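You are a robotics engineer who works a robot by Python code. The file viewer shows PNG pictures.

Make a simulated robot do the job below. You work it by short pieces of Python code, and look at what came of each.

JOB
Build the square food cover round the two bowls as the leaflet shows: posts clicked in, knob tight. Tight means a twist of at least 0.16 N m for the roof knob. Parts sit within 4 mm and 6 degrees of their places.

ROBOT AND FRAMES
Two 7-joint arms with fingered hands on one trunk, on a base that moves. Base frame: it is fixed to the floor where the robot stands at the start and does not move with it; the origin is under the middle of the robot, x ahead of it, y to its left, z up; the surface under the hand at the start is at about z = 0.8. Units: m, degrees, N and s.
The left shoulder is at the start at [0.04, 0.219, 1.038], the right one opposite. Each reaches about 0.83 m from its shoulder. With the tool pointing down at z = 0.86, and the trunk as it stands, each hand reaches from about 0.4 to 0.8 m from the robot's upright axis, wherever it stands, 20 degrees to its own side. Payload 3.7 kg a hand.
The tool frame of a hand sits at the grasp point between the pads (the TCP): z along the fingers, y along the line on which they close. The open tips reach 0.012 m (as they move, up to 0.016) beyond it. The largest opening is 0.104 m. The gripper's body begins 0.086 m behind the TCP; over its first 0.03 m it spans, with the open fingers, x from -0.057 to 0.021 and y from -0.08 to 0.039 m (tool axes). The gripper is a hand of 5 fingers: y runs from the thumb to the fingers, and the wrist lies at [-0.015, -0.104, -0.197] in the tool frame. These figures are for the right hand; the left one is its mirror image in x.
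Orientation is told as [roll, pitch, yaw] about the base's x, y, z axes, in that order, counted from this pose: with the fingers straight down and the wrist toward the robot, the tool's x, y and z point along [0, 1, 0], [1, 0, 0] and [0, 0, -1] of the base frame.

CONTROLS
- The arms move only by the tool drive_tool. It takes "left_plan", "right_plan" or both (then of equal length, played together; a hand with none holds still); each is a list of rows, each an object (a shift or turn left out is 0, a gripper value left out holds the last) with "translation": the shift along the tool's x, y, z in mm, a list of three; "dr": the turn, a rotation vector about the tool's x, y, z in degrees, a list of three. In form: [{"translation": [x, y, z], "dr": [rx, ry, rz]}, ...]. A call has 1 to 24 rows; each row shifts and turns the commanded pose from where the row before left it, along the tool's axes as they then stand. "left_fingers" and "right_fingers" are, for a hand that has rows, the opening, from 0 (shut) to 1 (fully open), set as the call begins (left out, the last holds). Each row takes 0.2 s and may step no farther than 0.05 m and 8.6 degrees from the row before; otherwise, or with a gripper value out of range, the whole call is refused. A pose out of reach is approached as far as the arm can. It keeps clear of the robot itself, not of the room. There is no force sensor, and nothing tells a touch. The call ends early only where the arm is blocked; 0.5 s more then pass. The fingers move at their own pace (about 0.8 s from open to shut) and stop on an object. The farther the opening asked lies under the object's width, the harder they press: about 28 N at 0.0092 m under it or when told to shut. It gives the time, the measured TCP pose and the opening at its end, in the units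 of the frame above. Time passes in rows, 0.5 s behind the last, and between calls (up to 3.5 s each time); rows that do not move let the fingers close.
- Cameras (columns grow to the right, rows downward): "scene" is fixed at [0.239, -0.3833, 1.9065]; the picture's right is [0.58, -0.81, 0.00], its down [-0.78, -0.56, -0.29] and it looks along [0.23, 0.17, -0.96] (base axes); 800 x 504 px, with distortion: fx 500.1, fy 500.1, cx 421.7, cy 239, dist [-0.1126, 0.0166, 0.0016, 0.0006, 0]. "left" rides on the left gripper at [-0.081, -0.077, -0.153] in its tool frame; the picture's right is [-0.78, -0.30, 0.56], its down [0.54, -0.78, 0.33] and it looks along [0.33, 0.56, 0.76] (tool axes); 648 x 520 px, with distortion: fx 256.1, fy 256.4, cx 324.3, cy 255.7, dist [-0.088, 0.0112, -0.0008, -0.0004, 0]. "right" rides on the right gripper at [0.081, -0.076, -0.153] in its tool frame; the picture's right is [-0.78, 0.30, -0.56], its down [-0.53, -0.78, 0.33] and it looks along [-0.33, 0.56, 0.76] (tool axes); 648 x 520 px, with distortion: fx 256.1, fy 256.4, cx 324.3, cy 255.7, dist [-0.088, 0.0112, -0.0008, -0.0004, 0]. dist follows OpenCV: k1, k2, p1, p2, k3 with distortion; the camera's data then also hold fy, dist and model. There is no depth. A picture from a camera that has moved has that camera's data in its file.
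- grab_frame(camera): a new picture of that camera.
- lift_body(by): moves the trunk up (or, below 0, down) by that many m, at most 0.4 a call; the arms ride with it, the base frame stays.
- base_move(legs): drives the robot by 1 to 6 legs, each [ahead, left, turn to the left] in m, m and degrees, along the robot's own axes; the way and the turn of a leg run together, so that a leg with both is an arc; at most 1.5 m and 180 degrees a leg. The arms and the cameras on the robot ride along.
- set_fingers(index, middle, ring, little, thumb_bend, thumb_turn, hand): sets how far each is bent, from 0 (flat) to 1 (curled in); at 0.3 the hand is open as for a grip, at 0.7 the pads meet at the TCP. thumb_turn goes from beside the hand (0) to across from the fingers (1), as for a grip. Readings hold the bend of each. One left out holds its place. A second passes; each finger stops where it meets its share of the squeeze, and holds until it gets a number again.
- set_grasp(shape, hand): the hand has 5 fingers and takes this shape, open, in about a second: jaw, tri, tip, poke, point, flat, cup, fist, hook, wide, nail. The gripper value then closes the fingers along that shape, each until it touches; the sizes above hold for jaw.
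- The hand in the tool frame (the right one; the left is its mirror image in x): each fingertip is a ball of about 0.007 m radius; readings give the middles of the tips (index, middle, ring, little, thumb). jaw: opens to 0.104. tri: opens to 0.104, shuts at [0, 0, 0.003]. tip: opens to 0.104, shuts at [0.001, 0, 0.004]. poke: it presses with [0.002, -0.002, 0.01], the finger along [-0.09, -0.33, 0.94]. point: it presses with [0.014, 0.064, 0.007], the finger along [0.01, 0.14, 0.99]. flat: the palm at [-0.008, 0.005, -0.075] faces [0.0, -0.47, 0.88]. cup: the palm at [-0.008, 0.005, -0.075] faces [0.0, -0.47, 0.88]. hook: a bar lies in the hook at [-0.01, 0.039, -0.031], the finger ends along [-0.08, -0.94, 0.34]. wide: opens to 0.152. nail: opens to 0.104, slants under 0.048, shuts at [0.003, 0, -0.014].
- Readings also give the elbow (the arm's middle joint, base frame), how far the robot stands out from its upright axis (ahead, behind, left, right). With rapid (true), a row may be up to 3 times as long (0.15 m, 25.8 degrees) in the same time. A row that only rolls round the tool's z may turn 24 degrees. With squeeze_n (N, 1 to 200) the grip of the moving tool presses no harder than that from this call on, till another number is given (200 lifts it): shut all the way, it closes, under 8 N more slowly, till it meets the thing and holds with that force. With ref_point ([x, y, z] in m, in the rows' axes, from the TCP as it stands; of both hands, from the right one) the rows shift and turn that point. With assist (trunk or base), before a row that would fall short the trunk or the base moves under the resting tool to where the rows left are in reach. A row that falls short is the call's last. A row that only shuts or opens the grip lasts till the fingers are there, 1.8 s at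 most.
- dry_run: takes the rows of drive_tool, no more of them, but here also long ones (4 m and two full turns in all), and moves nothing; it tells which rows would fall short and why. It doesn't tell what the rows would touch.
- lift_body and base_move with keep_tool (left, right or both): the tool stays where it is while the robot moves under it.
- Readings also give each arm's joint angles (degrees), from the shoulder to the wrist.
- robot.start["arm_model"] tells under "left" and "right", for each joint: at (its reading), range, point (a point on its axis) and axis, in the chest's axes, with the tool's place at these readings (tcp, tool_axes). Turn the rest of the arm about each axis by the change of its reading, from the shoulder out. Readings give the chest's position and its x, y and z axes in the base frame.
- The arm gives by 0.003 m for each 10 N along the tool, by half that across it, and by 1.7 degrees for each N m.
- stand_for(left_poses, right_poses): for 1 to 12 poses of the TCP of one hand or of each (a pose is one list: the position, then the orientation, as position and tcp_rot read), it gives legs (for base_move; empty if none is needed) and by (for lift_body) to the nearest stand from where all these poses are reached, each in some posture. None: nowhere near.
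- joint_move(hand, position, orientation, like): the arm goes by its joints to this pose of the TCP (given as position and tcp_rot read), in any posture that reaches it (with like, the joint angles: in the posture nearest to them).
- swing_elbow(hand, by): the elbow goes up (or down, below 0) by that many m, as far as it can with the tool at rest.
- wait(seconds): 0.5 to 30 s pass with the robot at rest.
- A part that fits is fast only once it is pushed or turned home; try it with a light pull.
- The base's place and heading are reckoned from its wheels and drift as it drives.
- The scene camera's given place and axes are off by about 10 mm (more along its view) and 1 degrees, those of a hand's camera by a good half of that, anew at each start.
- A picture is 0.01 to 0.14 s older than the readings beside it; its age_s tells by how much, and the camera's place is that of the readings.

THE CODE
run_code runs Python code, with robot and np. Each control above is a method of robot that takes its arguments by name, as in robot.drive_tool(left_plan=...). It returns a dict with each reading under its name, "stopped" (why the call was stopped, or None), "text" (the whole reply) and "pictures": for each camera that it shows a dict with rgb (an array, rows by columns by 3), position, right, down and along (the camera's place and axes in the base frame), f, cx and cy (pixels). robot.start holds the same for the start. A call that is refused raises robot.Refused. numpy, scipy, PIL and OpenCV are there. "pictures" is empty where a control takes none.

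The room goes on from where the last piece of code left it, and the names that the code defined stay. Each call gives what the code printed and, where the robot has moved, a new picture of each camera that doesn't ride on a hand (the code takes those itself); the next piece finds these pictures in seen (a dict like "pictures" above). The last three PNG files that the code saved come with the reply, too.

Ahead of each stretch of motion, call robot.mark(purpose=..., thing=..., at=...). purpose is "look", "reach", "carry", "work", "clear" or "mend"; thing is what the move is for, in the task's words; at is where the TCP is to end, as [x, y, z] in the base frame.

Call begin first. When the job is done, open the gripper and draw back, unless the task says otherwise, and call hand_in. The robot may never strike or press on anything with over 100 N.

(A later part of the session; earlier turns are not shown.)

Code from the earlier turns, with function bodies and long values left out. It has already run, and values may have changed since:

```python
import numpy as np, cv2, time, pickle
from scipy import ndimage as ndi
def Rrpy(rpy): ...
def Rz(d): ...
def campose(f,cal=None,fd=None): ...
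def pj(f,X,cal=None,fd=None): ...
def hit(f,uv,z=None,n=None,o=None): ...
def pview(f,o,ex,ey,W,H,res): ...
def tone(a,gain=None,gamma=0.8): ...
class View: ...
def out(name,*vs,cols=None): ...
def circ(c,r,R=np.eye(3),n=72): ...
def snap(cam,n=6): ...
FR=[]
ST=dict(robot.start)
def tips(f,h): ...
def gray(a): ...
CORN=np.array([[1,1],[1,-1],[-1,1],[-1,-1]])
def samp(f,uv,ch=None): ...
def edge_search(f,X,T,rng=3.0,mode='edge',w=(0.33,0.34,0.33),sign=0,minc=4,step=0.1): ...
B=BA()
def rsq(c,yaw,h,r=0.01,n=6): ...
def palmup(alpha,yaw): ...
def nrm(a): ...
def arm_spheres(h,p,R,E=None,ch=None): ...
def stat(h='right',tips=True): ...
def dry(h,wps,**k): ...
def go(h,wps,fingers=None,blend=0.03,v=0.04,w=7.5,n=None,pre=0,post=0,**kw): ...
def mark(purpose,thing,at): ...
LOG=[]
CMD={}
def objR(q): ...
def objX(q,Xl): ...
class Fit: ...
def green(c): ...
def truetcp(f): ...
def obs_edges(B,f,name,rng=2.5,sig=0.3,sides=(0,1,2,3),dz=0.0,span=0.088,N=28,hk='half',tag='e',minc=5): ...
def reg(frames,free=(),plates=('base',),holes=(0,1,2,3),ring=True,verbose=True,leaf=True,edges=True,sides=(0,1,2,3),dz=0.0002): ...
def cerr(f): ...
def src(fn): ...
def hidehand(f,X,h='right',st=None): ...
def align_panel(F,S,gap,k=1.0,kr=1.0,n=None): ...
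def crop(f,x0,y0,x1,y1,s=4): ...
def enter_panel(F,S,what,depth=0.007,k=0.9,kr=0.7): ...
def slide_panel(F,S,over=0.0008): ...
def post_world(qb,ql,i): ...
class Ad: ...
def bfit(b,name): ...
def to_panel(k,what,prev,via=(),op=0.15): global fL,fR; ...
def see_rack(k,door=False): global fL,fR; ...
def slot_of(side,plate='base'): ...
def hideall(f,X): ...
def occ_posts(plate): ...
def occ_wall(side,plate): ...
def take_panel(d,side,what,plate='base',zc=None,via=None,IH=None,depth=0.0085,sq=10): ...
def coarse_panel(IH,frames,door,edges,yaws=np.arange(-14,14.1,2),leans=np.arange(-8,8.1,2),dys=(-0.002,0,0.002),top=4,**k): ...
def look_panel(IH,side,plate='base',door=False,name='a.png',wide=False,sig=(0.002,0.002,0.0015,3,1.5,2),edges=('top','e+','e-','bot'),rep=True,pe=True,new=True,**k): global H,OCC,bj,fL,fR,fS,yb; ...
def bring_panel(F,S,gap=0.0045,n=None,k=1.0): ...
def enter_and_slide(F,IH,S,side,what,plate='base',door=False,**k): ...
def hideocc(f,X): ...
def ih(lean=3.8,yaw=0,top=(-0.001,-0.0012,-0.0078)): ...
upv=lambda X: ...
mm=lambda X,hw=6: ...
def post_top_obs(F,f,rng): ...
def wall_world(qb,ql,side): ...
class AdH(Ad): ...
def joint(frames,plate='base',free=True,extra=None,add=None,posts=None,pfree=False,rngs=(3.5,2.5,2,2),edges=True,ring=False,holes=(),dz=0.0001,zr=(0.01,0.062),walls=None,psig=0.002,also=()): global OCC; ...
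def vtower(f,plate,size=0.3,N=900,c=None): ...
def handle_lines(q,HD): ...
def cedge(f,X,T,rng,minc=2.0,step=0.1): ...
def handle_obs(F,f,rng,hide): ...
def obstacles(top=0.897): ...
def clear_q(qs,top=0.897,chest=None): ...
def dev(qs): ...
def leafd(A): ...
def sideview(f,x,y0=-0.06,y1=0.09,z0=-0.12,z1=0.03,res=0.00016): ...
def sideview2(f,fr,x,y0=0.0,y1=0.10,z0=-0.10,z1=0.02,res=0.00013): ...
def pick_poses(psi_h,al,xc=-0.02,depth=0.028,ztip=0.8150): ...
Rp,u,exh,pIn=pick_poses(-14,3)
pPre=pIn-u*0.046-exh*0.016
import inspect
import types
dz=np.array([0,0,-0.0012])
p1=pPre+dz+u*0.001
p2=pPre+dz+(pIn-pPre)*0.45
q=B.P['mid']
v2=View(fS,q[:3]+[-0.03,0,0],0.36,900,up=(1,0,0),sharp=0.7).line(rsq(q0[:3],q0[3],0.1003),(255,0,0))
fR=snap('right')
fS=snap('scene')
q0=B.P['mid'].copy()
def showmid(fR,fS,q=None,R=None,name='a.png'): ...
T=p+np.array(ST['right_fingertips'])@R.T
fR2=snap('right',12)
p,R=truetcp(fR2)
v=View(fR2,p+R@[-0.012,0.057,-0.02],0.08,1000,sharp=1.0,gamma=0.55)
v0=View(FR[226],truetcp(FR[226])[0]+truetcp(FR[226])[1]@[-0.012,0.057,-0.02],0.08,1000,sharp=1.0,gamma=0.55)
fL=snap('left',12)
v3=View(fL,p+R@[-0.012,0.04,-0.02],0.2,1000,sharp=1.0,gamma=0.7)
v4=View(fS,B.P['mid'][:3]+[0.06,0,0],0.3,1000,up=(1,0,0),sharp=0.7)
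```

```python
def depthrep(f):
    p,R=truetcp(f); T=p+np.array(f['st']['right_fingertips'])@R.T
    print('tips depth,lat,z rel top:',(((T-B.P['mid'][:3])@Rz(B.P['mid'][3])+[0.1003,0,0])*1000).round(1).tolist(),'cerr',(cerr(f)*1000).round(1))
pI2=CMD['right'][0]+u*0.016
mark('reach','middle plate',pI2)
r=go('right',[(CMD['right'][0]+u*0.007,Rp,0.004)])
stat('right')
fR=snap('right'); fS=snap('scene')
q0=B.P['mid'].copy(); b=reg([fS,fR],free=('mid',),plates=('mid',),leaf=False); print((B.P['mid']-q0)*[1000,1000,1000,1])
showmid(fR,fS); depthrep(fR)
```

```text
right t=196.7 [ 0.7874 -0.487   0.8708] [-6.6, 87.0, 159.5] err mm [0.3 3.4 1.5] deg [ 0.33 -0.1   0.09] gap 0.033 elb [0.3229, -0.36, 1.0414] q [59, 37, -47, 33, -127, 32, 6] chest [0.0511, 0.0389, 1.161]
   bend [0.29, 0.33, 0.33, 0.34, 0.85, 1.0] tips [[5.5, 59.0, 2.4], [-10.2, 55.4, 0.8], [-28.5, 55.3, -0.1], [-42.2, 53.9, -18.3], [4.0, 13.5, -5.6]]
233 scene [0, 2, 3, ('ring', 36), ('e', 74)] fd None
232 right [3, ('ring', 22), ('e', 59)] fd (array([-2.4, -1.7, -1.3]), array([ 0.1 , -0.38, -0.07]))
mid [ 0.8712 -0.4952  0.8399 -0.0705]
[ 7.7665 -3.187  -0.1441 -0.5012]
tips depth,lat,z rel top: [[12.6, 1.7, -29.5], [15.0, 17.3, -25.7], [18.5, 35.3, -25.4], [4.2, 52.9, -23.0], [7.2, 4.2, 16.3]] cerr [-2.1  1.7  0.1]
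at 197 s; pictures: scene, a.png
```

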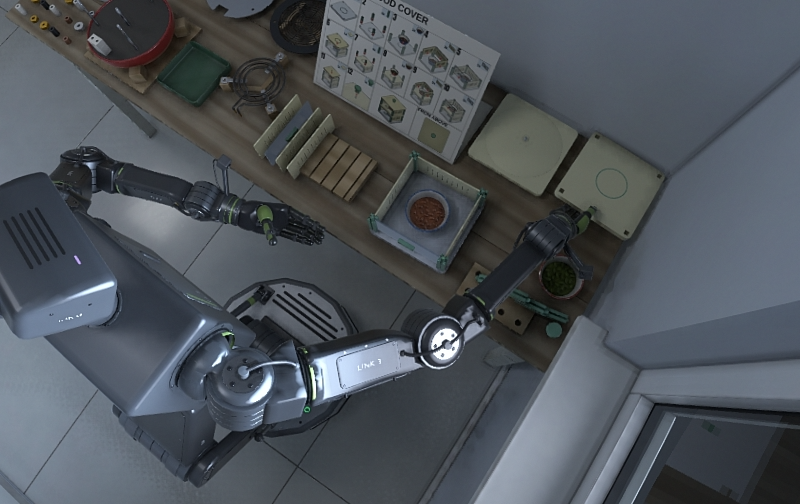

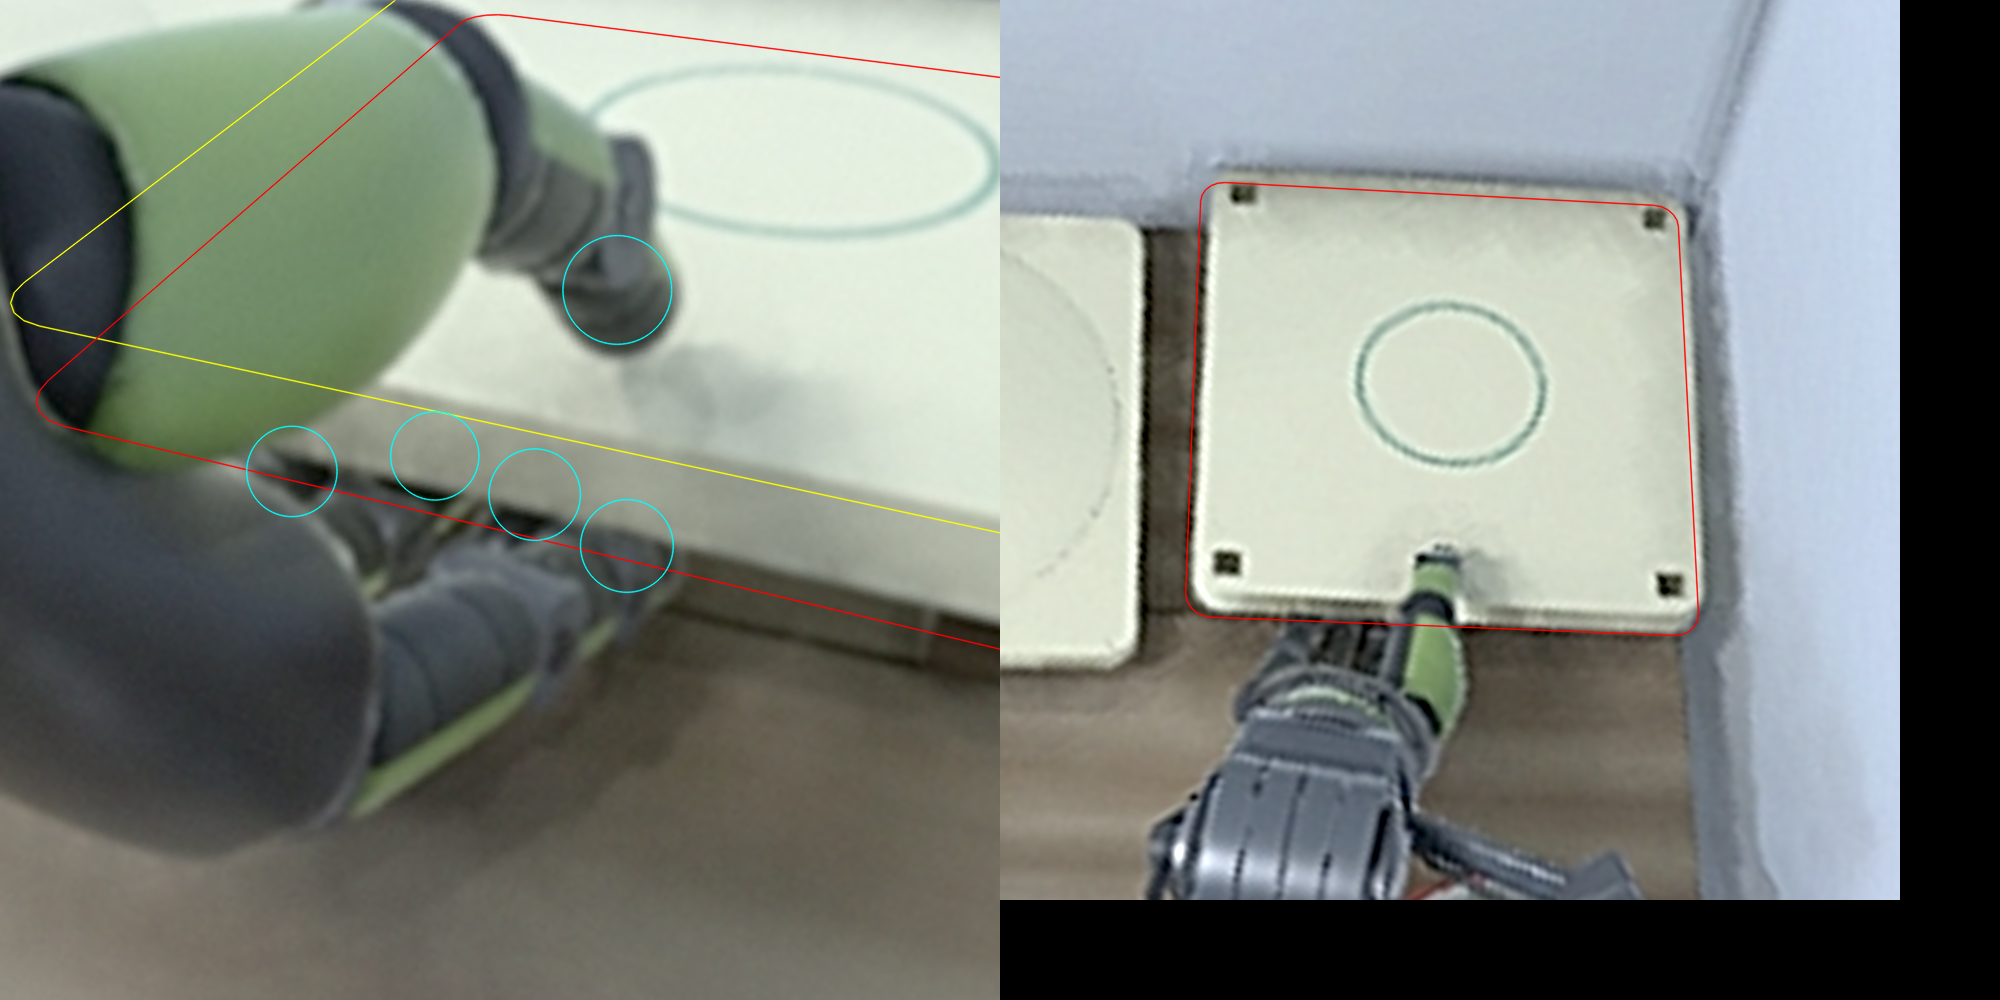

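```python
fR2=snap('right',12); fR2['fd']=fR['fd'].copy()
p,R=truetcp(fR2)
v=View(fR2,[0.78,-0.52,0.815],0.16,1500,sharp=1.0,gamma=0.5,asp=0.6)
out('a.png',v)
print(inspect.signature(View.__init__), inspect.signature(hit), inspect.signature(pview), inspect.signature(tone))
g=dict(fR2); im=tone(pview(g,[0.84,-0.44,0.8],[0,-1,0],[-1,0,0],1200,800,0.00015),gamma=0.45)
for x in np.arange(0.73,0.84,0.01): cv2.line(im,(0,int((0.84-x)/0.00015)),(30,int((0.84-x)/0.00015)),(255,255,0),1); cv2.putText(im,'%.2f'%x,(32,int((0.84-x)/0.00015)),0,0.45,(255,0,0))
for y in np.arange(-0.44,-0.62,-0.01): cv2.line(im,(int((-0.44-y)/0.00015),0),(int((-0.44-y)/0.00015),30),(255,255,0),1); cv2.putText(im,'%.2f'%y,(int((-0.44-y)/0.00015)-20,44),0,0.45,(255,0,0))
out('b.png',im)
print(campose(fR2)[0], p+np.array(ST['right_fingertips'])@R.T)
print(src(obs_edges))
```

```text
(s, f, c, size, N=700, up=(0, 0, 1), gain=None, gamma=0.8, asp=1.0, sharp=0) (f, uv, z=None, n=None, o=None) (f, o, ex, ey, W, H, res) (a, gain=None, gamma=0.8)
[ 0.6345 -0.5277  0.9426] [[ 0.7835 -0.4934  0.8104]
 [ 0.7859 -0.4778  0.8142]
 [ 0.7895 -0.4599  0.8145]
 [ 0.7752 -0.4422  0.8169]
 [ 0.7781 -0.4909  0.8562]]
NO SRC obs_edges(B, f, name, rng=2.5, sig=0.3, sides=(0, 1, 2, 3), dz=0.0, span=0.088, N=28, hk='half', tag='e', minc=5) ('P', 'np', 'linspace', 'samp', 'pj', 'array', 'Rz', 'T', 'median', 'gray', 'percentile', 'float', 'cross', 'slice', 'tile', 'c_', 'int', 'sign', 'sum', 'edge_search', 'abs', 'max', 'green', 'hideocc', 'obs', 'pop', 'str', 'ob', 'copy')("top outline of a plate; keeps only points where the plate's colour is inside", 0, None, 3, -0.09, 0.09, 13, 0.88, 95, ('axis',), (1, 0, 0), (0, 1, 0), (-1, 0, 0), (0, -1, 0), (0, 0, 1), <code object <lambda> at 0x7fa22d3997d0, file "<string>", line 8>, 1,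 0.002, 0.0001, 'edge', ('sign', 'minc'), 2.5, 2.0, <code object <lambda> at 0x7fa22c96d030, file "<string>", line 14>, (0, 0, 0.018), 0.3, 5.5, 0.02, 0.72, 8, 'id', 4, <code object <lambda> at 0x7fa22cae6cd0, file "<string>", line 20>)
at 197 s; pictures: a.png, b.png
```

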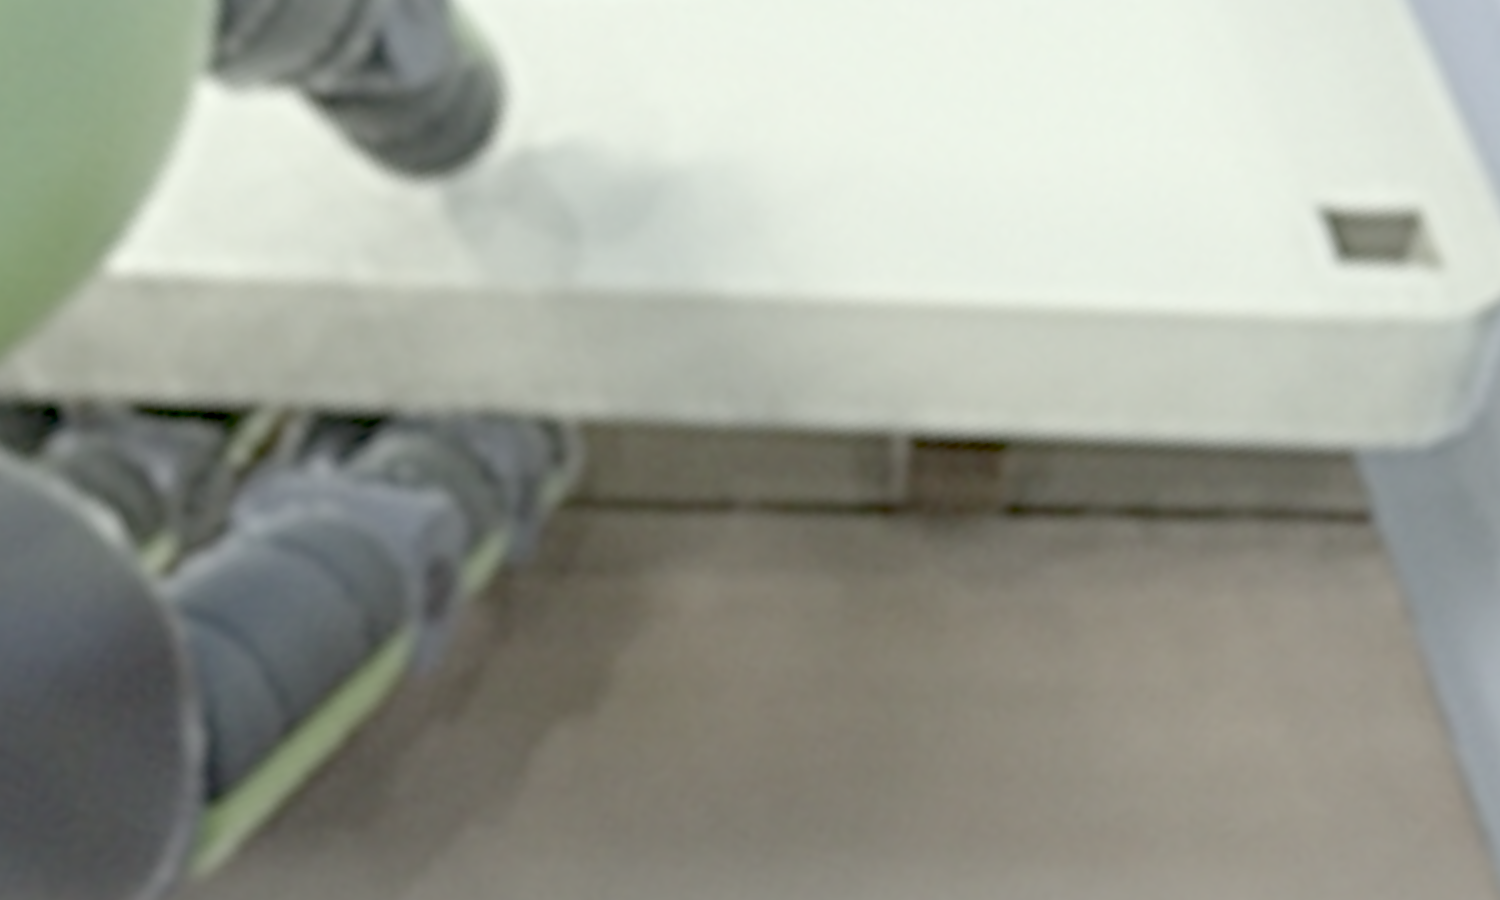

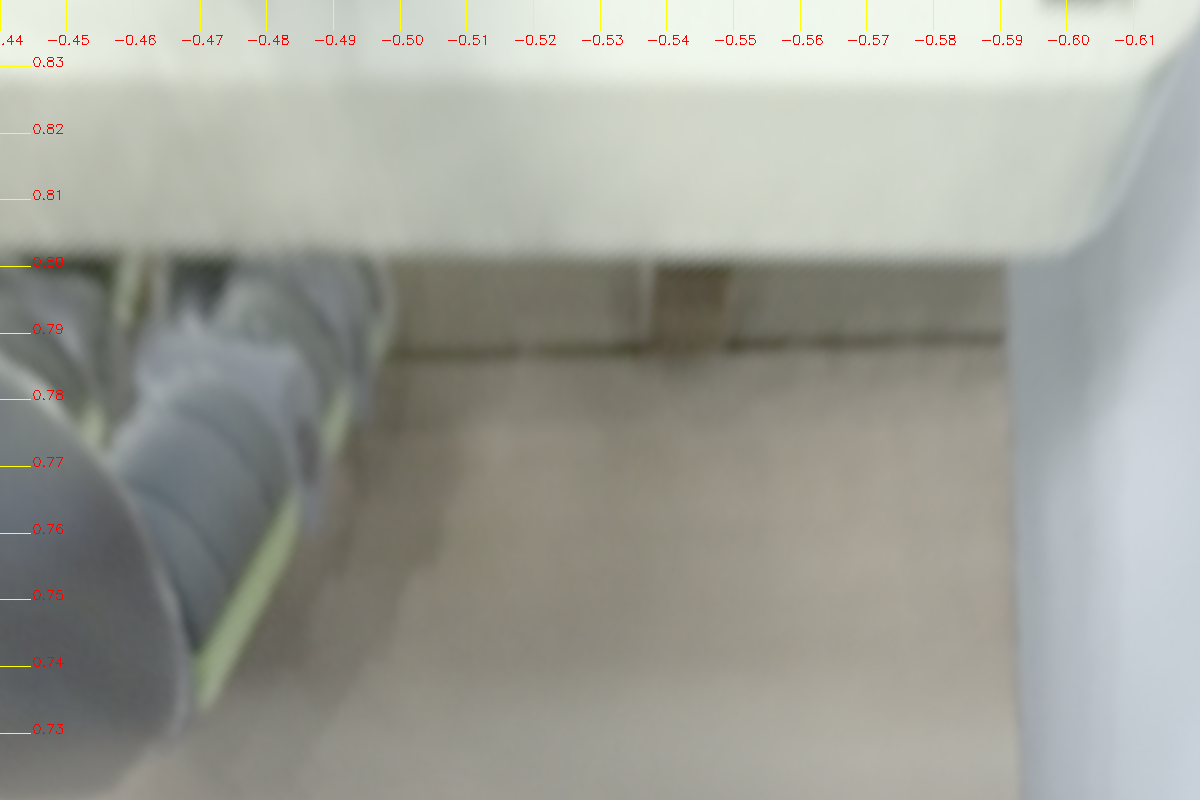

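```python
fL=snap('left',12)
vs=[]
for f in (fS,fR2,fL,FR[224]):
    v=View(f,[0.97,-0.61,0.93],0.25,480,sharp=0.5,asp=1.5)
    for X,c in (([0.96,-0.61],(255,0,0)),([0.98,-0.61],(0,255,0)),([0.98,-0.63],(0,0,255))): v.line([X+[0.8],X+[1.1]],c)
    vs.append(v)
out('a.png',*vs)
```

```text
at 197 s; pictures: a.png
```

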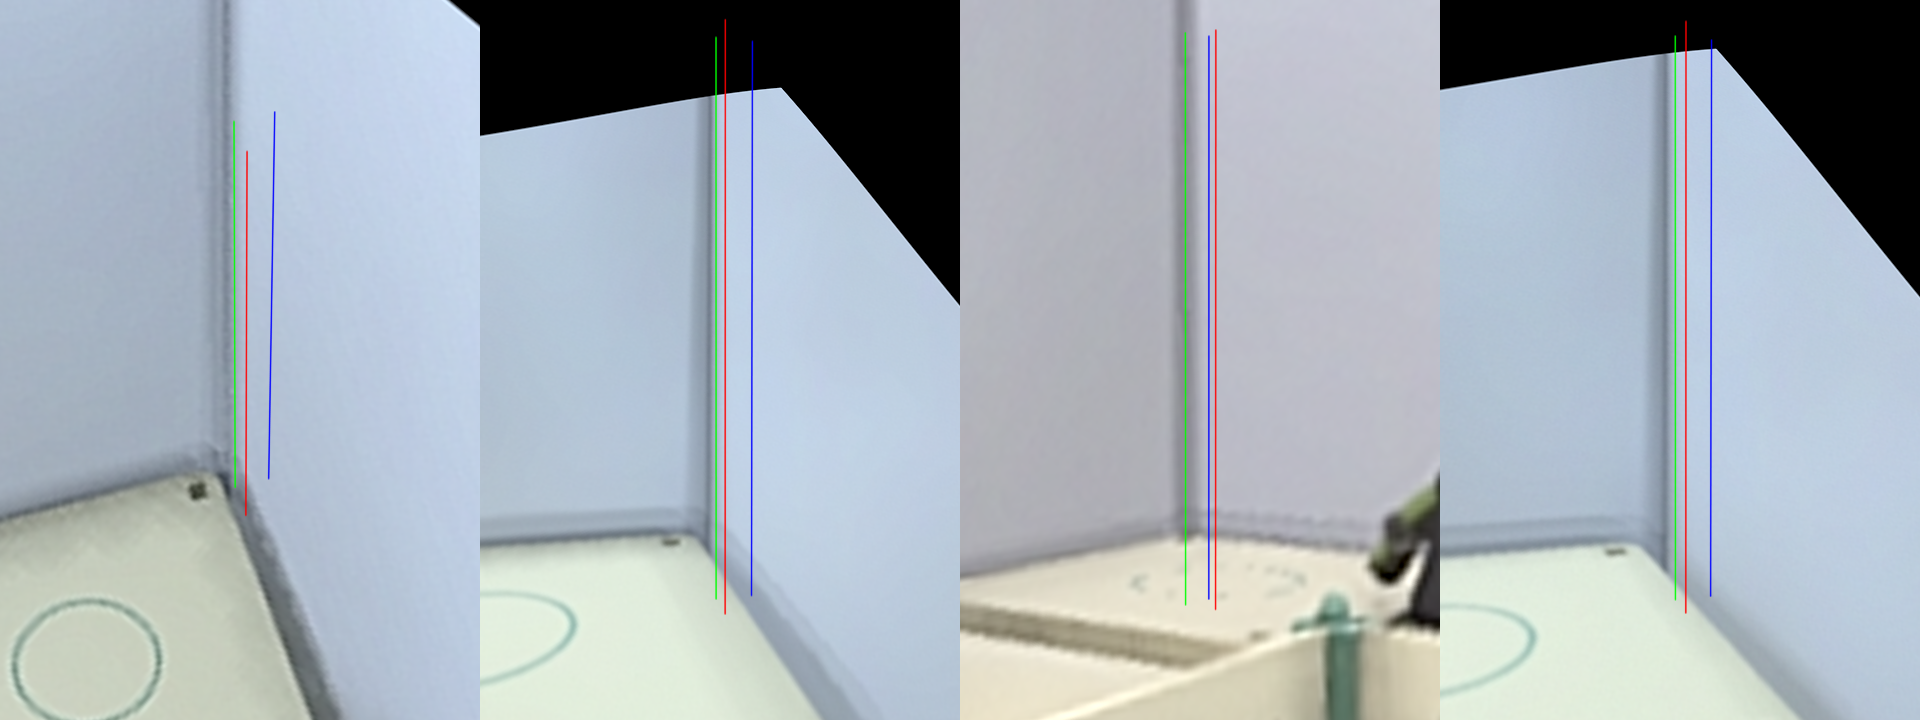

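```python
a=sideview2(FR[218],FR[219],-0.035,y0=0.0,y1=0.10,z0=-0.10,z1=0.02)
b_=sideview(FR[230],0.006,y0=-0.02,y1=0.09,z0=-0.10,z1=0.02,res=0.00013)
out('a.png',np.ascontiguousarray(a),b_)
```

```text
[[0.0055, 0.0561, 0.004], [-0.0111, 0.0592, 0.0038], [-0.0273, 0.0417, -0.0031], [-0.0377, 0.0274, -0.0165], [0.0032, 0.0069, -0.0037]] [-0.471 -0.159 -0.502]
at 197 s; pictures: a.png
```

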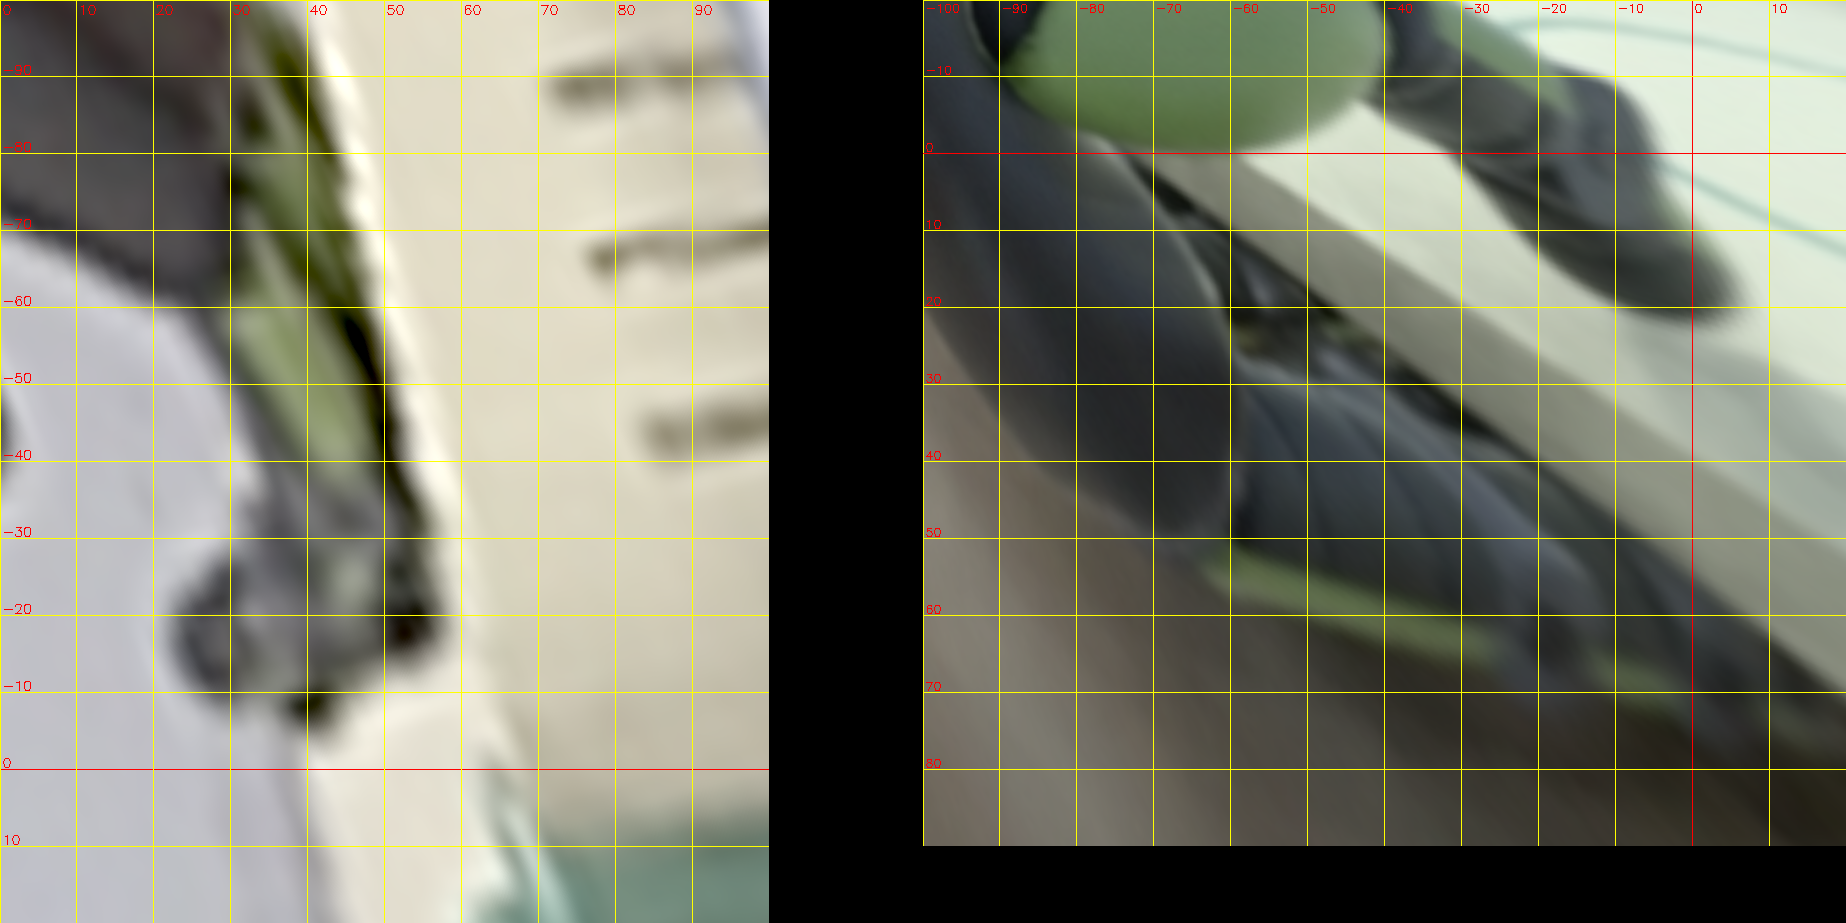

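```python
p0,R0=CMD['right']; tl=np.array([-0.011,0.055,0.004]); Tm=p0+R0@tl
R1=palmup(-8,-14); p1=Tm+[-0.001,0,0.009]-R1@tl
# clearance of hand and camera to the red bowl and table
def handclear(p,R):
    A=arm_spheres('right',p,R); c=np.array([0.6121,-0.5112]); d=[]
    for s in A:
        r=np.hypot(*(s[:2]-c)); d.append(np.hypot(max(0,r-0.0505),max(0,s[2]-0.839))-s[3])
    return np.round(d,3)
print(handclear(p1,R1)); print(p1)
dry('right',[(p1,R1,0.006),(p1+[0.016,0,0],R1,0.006)],w=3)
```

```text
[0.06  0.049 0.025 0.018 0.04  0.06  0.083 0.058 0.079 0.103 0.129 0.065 0.088 0.08  0.072]
[ 0.776  -0.4879  0.8771]
dry 7 every row is in reach
at 197 s; pictures: scene
```

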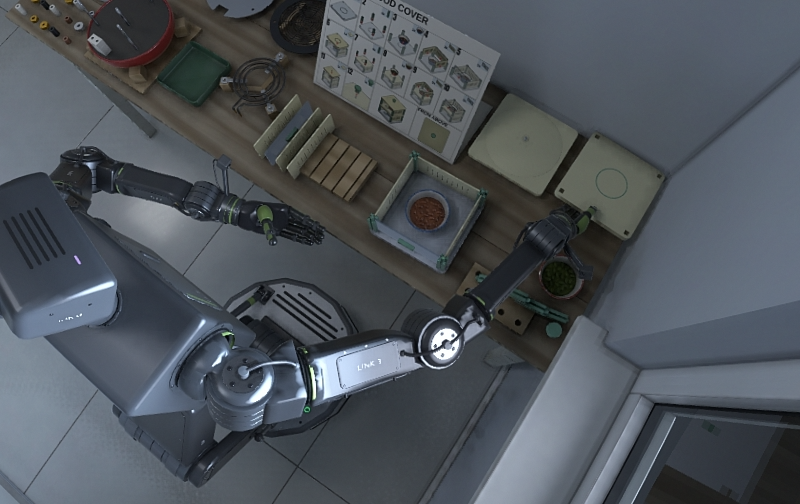

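```python
p1=Tm+[0,0,0.009]-R1@tl
mark('reach','middle plate',p1+[0.016,0,0])
r=go('right',[(p1,R1,0.006)],w=3)
stat('right')
fR=snap('right'); fS=snap('scene')
s=open('lib7.py').read(); print(s[:s.index('def post_obs')])
s=open('lib13.py').read(); print(s[:s.index('def joint')])
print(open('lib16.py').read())
showmid(fR,fS)
```

```text
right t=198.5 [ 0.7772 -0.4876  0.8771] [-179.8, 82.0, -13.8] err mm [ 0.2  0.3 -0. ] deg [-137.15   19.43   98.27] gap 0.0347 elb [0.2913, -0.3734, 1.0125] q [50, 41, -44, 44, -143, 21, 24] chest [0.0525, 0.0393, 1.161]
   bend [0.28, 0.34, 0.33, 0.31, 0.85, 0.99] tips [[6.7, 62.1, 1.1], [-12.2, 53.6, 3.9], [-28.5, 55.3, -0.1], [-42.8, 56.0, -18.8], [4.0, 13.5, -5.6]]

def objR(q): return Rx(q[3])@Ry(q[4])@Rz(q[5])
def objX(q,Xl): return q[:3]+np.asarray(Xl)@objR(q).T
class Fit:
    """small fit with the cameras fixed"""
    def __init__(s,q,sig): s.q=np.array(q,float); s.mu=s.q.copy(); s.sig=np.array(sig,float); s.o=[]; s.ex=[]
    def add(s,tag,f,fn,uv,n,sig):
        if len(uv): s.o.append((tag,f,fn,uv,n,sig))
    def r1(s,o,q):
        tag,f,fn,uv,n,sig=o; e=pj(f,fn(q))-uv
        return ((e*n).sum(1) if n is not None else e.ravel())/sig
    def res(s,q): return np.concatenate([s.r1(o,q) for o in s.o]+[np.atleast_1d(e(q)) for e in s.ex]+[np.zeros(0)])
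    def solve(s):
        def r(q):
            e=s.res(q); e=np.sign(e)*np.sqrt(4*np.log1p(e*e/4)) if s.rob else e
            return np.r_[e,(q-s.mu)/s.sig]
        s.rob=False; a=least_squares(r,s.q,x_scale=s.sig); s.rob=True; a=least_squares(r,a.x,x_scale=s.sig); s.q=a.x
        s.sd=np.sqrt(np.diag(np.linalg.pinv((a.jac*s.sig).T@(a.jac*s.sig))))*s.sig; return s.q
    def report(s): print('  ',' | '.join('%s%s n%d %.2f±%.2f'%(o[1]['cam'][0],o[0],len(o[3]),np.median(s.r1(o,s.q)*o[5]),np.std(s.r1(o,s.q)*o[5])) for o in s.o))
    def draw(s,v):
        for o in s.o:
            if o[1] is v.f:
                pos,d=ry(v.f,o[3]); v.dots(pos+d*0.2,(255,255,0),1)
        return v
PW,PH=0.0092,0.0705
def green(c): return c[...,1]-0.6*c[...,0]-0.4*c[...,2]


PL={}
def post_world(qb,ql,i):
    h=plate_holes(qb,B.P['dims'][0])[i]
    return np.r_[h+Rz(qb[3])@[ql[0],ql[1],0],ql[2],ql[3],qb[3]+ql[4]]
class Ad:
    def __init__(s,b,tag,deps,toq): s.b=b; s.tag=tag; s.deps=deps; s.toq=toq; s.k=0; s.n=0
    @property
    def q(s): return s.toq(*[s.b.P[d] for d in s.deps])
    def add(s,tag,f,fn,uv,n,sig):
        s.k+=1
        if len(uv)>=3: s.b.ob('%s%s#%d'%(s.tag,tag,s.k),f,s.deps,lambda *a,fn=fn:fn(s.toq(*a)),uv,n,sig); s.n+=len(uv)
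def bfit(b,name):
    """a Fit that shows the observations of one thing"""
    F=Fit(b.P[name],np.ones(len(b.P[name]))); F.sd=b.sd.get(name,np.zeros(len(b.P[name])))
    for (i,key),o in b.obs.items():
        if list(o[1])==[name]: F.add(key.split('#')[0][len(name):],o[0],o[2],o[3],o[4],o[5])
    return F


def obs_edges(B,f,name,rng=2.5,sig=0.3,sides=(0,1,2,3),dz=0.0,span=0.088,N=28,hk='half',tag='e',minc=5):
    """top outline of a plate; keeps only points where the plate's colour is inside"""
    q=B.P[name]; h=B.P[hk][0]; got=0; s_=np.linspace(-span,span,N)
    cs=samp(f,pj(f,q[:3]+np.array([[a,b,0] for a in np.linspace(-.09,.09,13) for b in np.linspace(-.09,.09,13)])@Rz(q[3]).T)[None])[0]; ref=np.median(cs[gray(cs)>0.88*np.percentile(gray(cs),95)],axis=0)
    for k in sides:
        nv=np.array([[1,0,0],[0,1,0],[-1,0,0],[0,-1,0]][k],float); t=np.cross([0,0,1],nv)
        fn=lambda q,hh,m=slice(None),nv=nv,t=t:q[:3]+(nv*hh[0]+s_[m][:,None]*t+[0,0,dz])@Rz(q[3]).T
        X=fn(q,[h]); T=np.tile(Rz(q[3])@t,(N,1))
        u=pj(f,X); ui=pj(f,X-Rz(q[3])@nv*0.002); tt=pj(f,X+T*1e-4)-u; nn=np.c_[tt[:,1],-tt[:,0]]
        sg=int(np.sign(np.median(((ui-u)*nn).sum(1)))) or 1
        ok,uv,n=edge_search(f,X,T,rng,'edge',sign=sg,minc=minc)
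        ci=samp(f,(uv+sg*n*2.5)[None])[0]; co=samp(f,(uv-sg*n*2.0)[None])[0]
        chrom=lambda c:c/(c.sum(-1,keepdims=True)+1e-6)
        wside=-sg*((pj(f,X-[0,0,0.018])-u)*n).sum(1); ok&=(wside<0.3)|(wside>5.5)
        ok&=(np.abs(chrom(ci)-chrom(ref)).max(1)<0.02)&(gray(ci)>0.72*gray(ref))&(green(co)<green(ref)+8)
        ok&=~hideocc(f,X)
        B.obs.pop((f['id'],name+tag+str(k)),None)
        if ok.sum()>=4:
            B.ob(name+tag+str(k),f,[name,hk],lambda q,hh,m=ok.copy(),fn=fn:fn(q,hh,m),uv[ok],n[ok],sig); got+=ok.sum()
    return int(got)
at 199 s; pictures: scene, a.png
```

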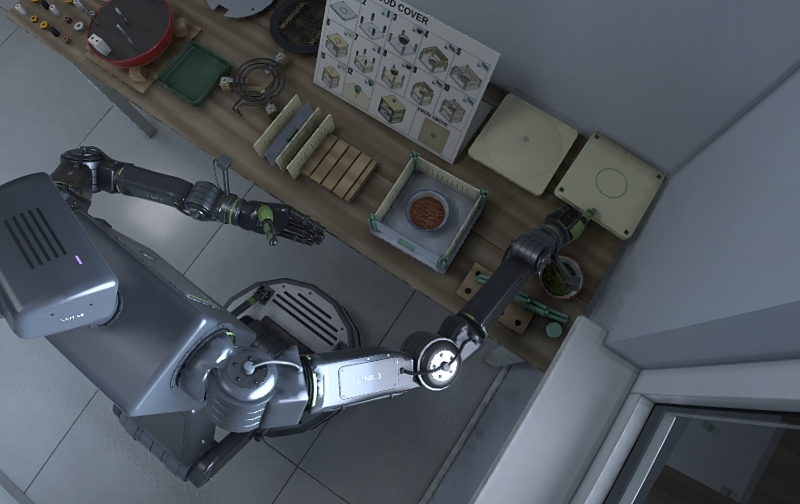

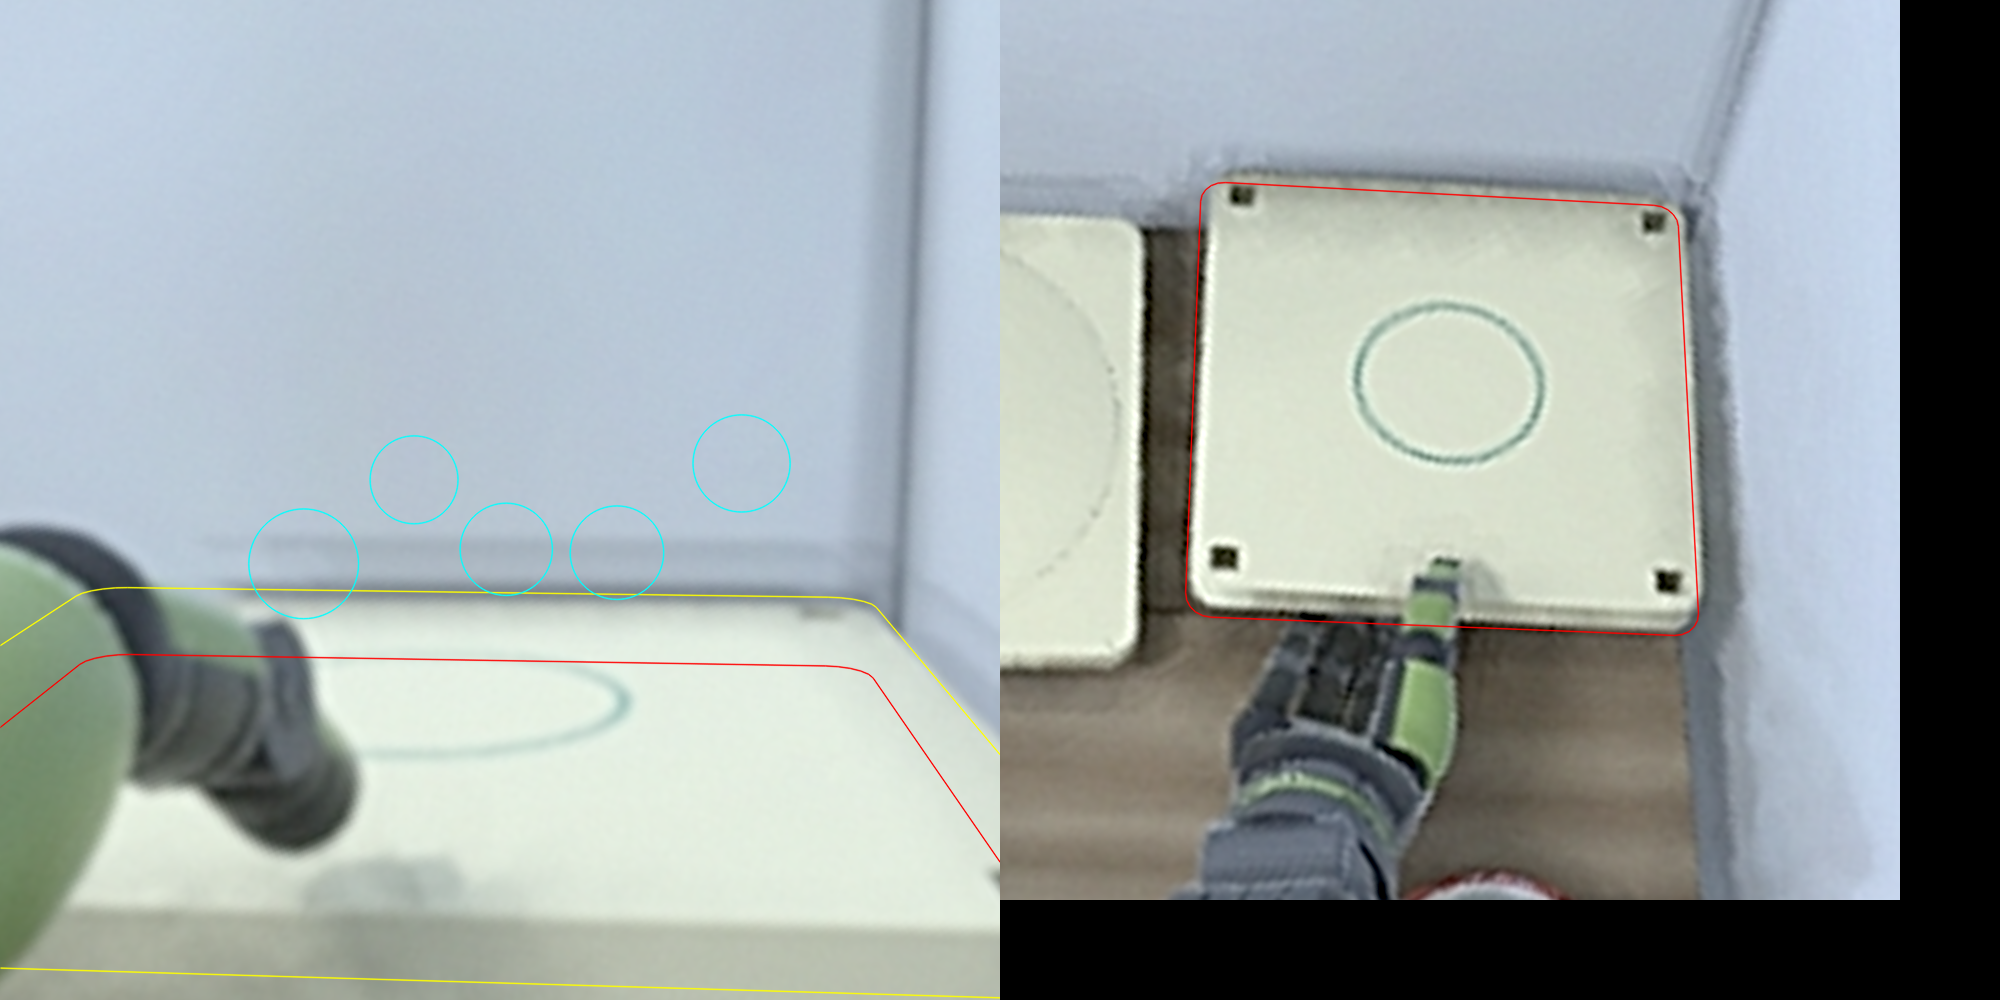

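```python
R0=np.array([[0,1,0],[1,0,0],[0,0,-1.]]).T
import builtins
used=set()
for k,v_ in list(globals().items()):
    fs=[v_] if isinstance(v_,types.FunctionType) else [m for m in vars(v_).values() if isinstance(m,types.FunctionType)] if isinstance(v_,type) and v_.__module__==snap.__module__ else []
    for f_ in fs:
        if f_.__globals__ is not globals(): continue
        st=[f_.__code__]
        while st:
            c=st.pop(); st+=[x for x in c.co_consts if isinstance(x,types.CodeType)]
            import dis
            used|={i.argval for i in dis.get_instructions(c) if i.opname=='LOAD_GLOBAL'}
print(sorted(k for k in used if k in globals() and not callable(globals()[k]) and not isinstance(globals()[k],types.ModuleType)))
fR['tR']=Rrpy(ST['right_tcp_rot']); stat('right')
code='''
def find_hole6(f,q,i,win=0.011,res=0.0002,frac=0.45):
    R=objR(q); X=objX(q,np.r_[CORN[i]*B.P['dims'][0],0]); N=int(2*win/res)+1
    for it in range(3):
        u=pj(f,X)[0]
        if not(6<u[0]<f['img'].shape[1]-6 and 6<u[1]<f['img'].shape[0]-6): return None
        g=gray(pview(f,X-R@[win,win,0],R[:,0],R[:,1],N,N,res)); bg=np.percentile(g,75); dk=np.percentile(g,10)
        if dk>0.8*bg: return None
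        lab,n=ndi.label(g<bg-frac*(bg-dk))
        if n==0: return None
        cs=ndi.center_of_mass(lab>0,lab,range(1,n+1)); ar=ndi.sum(lab>0,lab,range(1,n+1))*res*res
        sc=[(np.hypot(c[0]-N/2,c[1]-N/2) if 5e-5<a<1.9e-4 else 1e9) for c,a in zip(cs,ar)]; k=int(np.argmin(sc))
        if sc[k]>1e8: return None
        X=X+R@[(cs[k][1]-(N-1)/2)*res,(cs[k][0]-(N-1)/2)*res,0]
    mm=lab==k+1
    if mm[0].any() or mm[-1].any() or mm[:,0].any() or mm[:,-1].any(): return None
    return pj(f,X)[0]
def plate6_obs(F,f,rng,th=0.016,holes=True,ring=True,low=True,hide=None,top=True):
    q=F.q; R=objR(q); h=B.P['half'][0]; hide=hide or hidehand; d=R.T@(campose(f)[0]-q[:3])
    if holes and d[2]>0.03:
        for i in range(4):
            Xl=np.r_[CORN[i]*B.P['dims'][0],0][None]
            if hide(f,objX(q,Xl))[0] or nrm(d-Xl[0])[2]<0.3: continue
            u=find_hole6(f,q,i)
            if u is not None: F.add('h%d'%i,f,lambda q,Xl=Xl:objX(q,Xl),u[None],None,0.25)
    if ring and d[2]>0.03:
        t=np.linspace(0,2*np.pi,36,endpoint=False); U=np.c_[np.cos(t),np.sin(t),0*t]*B.P['dims'][1]+[0,0,0.0002]; T=np.c_[-np.sin(t),np.cos(t),0*t]@R.T
        ok,uv,n=edge_search(f,objX(q,U),T,rng,'ridge',(1,0,0),1,3); col=samp(f,uv[None])[0]; ok&=(gray(col)>50)&(col[:,1]>col[:,0]+3)&~hide(f,objX(q,U))
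        if ok.sum()>8: F.add('r',f,lambda q,U=U[ok]:objX(q,U),uv[ok],n[ok],0.35)
    s_=np.linspace(-0.088,0.088,28)
    for k,nv in enumerate(([1,0,0],[0,1,0],[-1,0,0],[0,-1,0])):
        nv=np.array(nv,float); t=np.cross([0,0,1],nv); face=d@nv-h; T=np.tile(R@t,(28,1))
        for lv,z in (('t',0),('b',-th)):
            if lv=='b' and (face<0.02 or not low): continue
            if lv=='t' and not top: continue
            Xl=nv*h+s_[:,None]*t+[0,0,z]; X=objX(q,Xl); u=pj(f,X); tt=pj(f,X+T*1e-4)-u; nn=np.c_[tt[:,1],-tt[:,0]]; nn/=np.linalg.norm(nn,axis=1)[:,None]
            ins=objX(q,Xl-nv*0.002) if lv=='t' else objX(q,Xl+[0,0,0.002])
            sg=int(np.sign(np.median(((pj(f,ins)-u)*nn).sum(1)))) or 1
            wside=np.abs(((pj(f,objX(q,Xl+[0,0,-th if lv=='t' else th]))-u)*nn).sum(1))
            if face>0 and np.median(wside)<5.5: continue
            ok,uv,n=edge_search(f,X,T,rng,'edge',sign=sg,minc=4)
            ci=samp(f,(uv+sg*n*2.5)[None])[0]; ok&=(gray(ci)>60)&(ci[:,2]<ci[:,1]-2)&(green(ci)<16)&~hide(f,X)
            if ok.sum()>=4: F.add(lv+str(k),f,lambda q,Xl=Xl[ok]:objX(q,Xl),uv[ok],n[ok],0.35 if lv=='t' else 0.6)
def fit_plate6(frames,q0,sig=(0.005,0.005,0.005,3,3,3),rngs=(7,4,2.5,2),rep=True,**k):
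    F=Fit(q0,sig)
    for r in rngs:
        F.o=[]
        for f in frames: plate6_obs(F,f,r if f['cam']!='scene' else min(r,3),**k)
        F.solve()
    if rep: print('plate',F.q[:3].round(4),F.q[3:].round(2),'sd',(F.sd[:3]*1000).round(2),F.sd[3:].round(2)); F.report()
    return F
def plate_lines(q,th=0.016):
    L=[objX(q,rsq([0,0,0],0,0.1003)),objX(q,rsq([0,0,-th],0,0.1003)),objX(q,circ([0,0,0],B.P['dims'][1]))]
    return L+[objX(q,rsq(np.r_[c*B.P['dims'][0],0],0,0.00525,0.0001,2)) for c in CORN]
def tips_on_plate(q,f):
    p,R=truetcp(f); T=p+np.array(f['st']['right_fingertips'])@R.T
    print('tips depth,lat,z:',(((T-q[:3])@objR(q)+[0.1003,0,0])*1000).round(1).tolist())
'''
open('lib19.py','w').write(code); exec(compile(code,'/workdir/runs/start0/lib19.py','exec'))
F=fit_plate6([fS,fR],[0.8705,-0.495,0.8425,0,3.5,0])
qM=F.q.copy(); tips_on_plate(qM,fR)
out('a.png',F.draw(View(fR,qM[:3]+[-0.08,0,0],0.26,1100,sharp=0.7)).lines(plate_lines(qM)).ball(tips(fR,'right')),F.draw(View(fS,qM[:3],0.3,850,up=(1,0,0),sharp=0.7)).lines(plate_lines(qM)))
```

```text
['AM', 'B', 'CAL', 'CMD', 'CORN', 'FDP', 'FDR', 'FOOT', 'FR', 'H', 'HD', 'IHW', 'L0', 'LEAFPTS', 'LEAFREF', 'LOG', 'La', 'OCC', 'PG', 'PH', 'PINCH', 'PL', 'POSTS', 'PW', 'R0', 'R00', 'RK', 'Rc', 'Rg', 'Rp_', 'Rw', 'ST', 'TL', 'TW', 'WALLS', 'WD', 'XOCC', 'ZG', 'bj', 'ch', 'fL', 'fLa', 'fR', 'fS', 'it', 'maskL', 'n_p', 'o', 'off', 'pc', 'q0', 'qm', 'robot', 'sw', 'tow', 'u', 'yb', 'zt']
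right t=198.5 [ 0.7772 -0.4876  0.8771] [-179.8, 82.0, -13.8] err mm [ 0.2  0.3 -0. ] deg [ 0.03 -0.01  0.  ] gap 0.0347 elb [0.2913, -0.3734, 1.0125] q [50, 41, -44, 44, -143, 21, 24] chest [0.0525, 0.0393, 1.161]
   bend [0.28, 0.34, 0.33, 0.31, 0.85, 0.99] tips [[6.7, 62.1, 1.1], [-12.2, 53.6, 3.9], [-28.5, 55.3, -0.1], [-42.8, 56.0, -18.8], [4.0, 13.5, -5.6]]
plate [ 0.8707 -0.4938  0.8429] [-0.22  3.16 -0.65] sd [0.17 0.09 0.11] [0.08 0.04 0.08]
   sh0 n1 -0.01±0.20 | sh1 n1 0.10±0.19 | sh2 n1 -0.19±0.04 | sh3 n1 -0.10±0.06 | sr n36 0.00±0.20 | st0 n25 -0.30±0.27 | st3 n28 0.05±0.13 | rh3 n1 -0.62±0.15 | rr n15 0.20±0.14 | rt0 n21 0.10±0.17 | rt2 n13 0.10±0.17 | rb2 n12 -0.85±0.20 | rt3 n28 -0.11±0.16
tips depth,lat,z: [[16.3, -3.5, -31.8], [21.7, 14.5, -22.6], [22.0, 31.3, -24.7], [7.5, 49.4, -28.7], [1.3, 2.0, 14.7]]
at 199 s; pictures: none, as the robot has not moved
```

```python
fR2=snap('right',12)
p,R=truetcp(fR2)
v=View(fR2,p+R@[-0.012,0.057,-0.02],0.09,1000,sharp=1.0,gamma=0.5)
out('a.png',F.draw(View(fR,qM[:3]+[-0.08,0,0],0.26,1000,sharp=0.7)).lines(plate_lines(qM)).ball(tips(fR,'right')),v)
print(LOG[-1]['text'])
```

```text
clock: 198.5
left_position: [0.3428, -0.0181, 0.9371]
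left_tcp_rot: [-114.8, 40.9, -25.1]
left_finger_gap: 0.1039
left_shape: jaw
left_bend: [0.3, 0.3, 0.3, 0.3, 0.3, 0.97]
left_fingertips: [[-0.0063, 0.0578, 0.0021], [0.0111, 0.0589, 0.005], [0.0278, 0.0597, 0.0007], [0.0434, 0.0581, -0.0186], [0.0004, -0.0583, 0.0017]]
left_joint angles: [18.9, 45.2, -65.5, 127.5, -133.2, 9.8, -55.7]
left_elbow: [0.1772, 0.4692, 0.9438]
right_position: [0.7772, -0.4876, 0.8771]
right_tcp_rot: [-179.8, 82.0, -13.8]
right_finger_gap: 0.0347
right_shape: fingers
right_bend: [0.28, 0.34, 0.33, 0.31, 0.85, 0.99]
right_fingertips: [[0.0067, 0.0621, 0.0011], [-0.0122, 0.0536, 0.0039], [-0.0285, 0.0553, -0.0001], [-0.0428, 0.056, -0.0188], [0.004, 0.0135, -0.0056]]
right_joint angles: [50.0, 40.6, -43.5, 44.5, -143.4, 21.3, 23.5]
right_elbow: [0.2913, -0.3734, 1.0125]
right joints allow a turn about the tool's z of: [0.0, -10.0]
trunk travel left (down, up): [-0.399, 0.072]
robot x, y, heading: [0.0512, 0.0398, -0.4]
stands out: [0.752, 0.344, 0.503, 0.544]
chest position: [0.0525, 0.0393, 1.161]
chest axes: [[1.0, -0.0005, -0.0017], [0.0005, 1.0, 0.0011], [0.0017, -0.0011, 1.0]]
at 199 s; pictures: a.png
```

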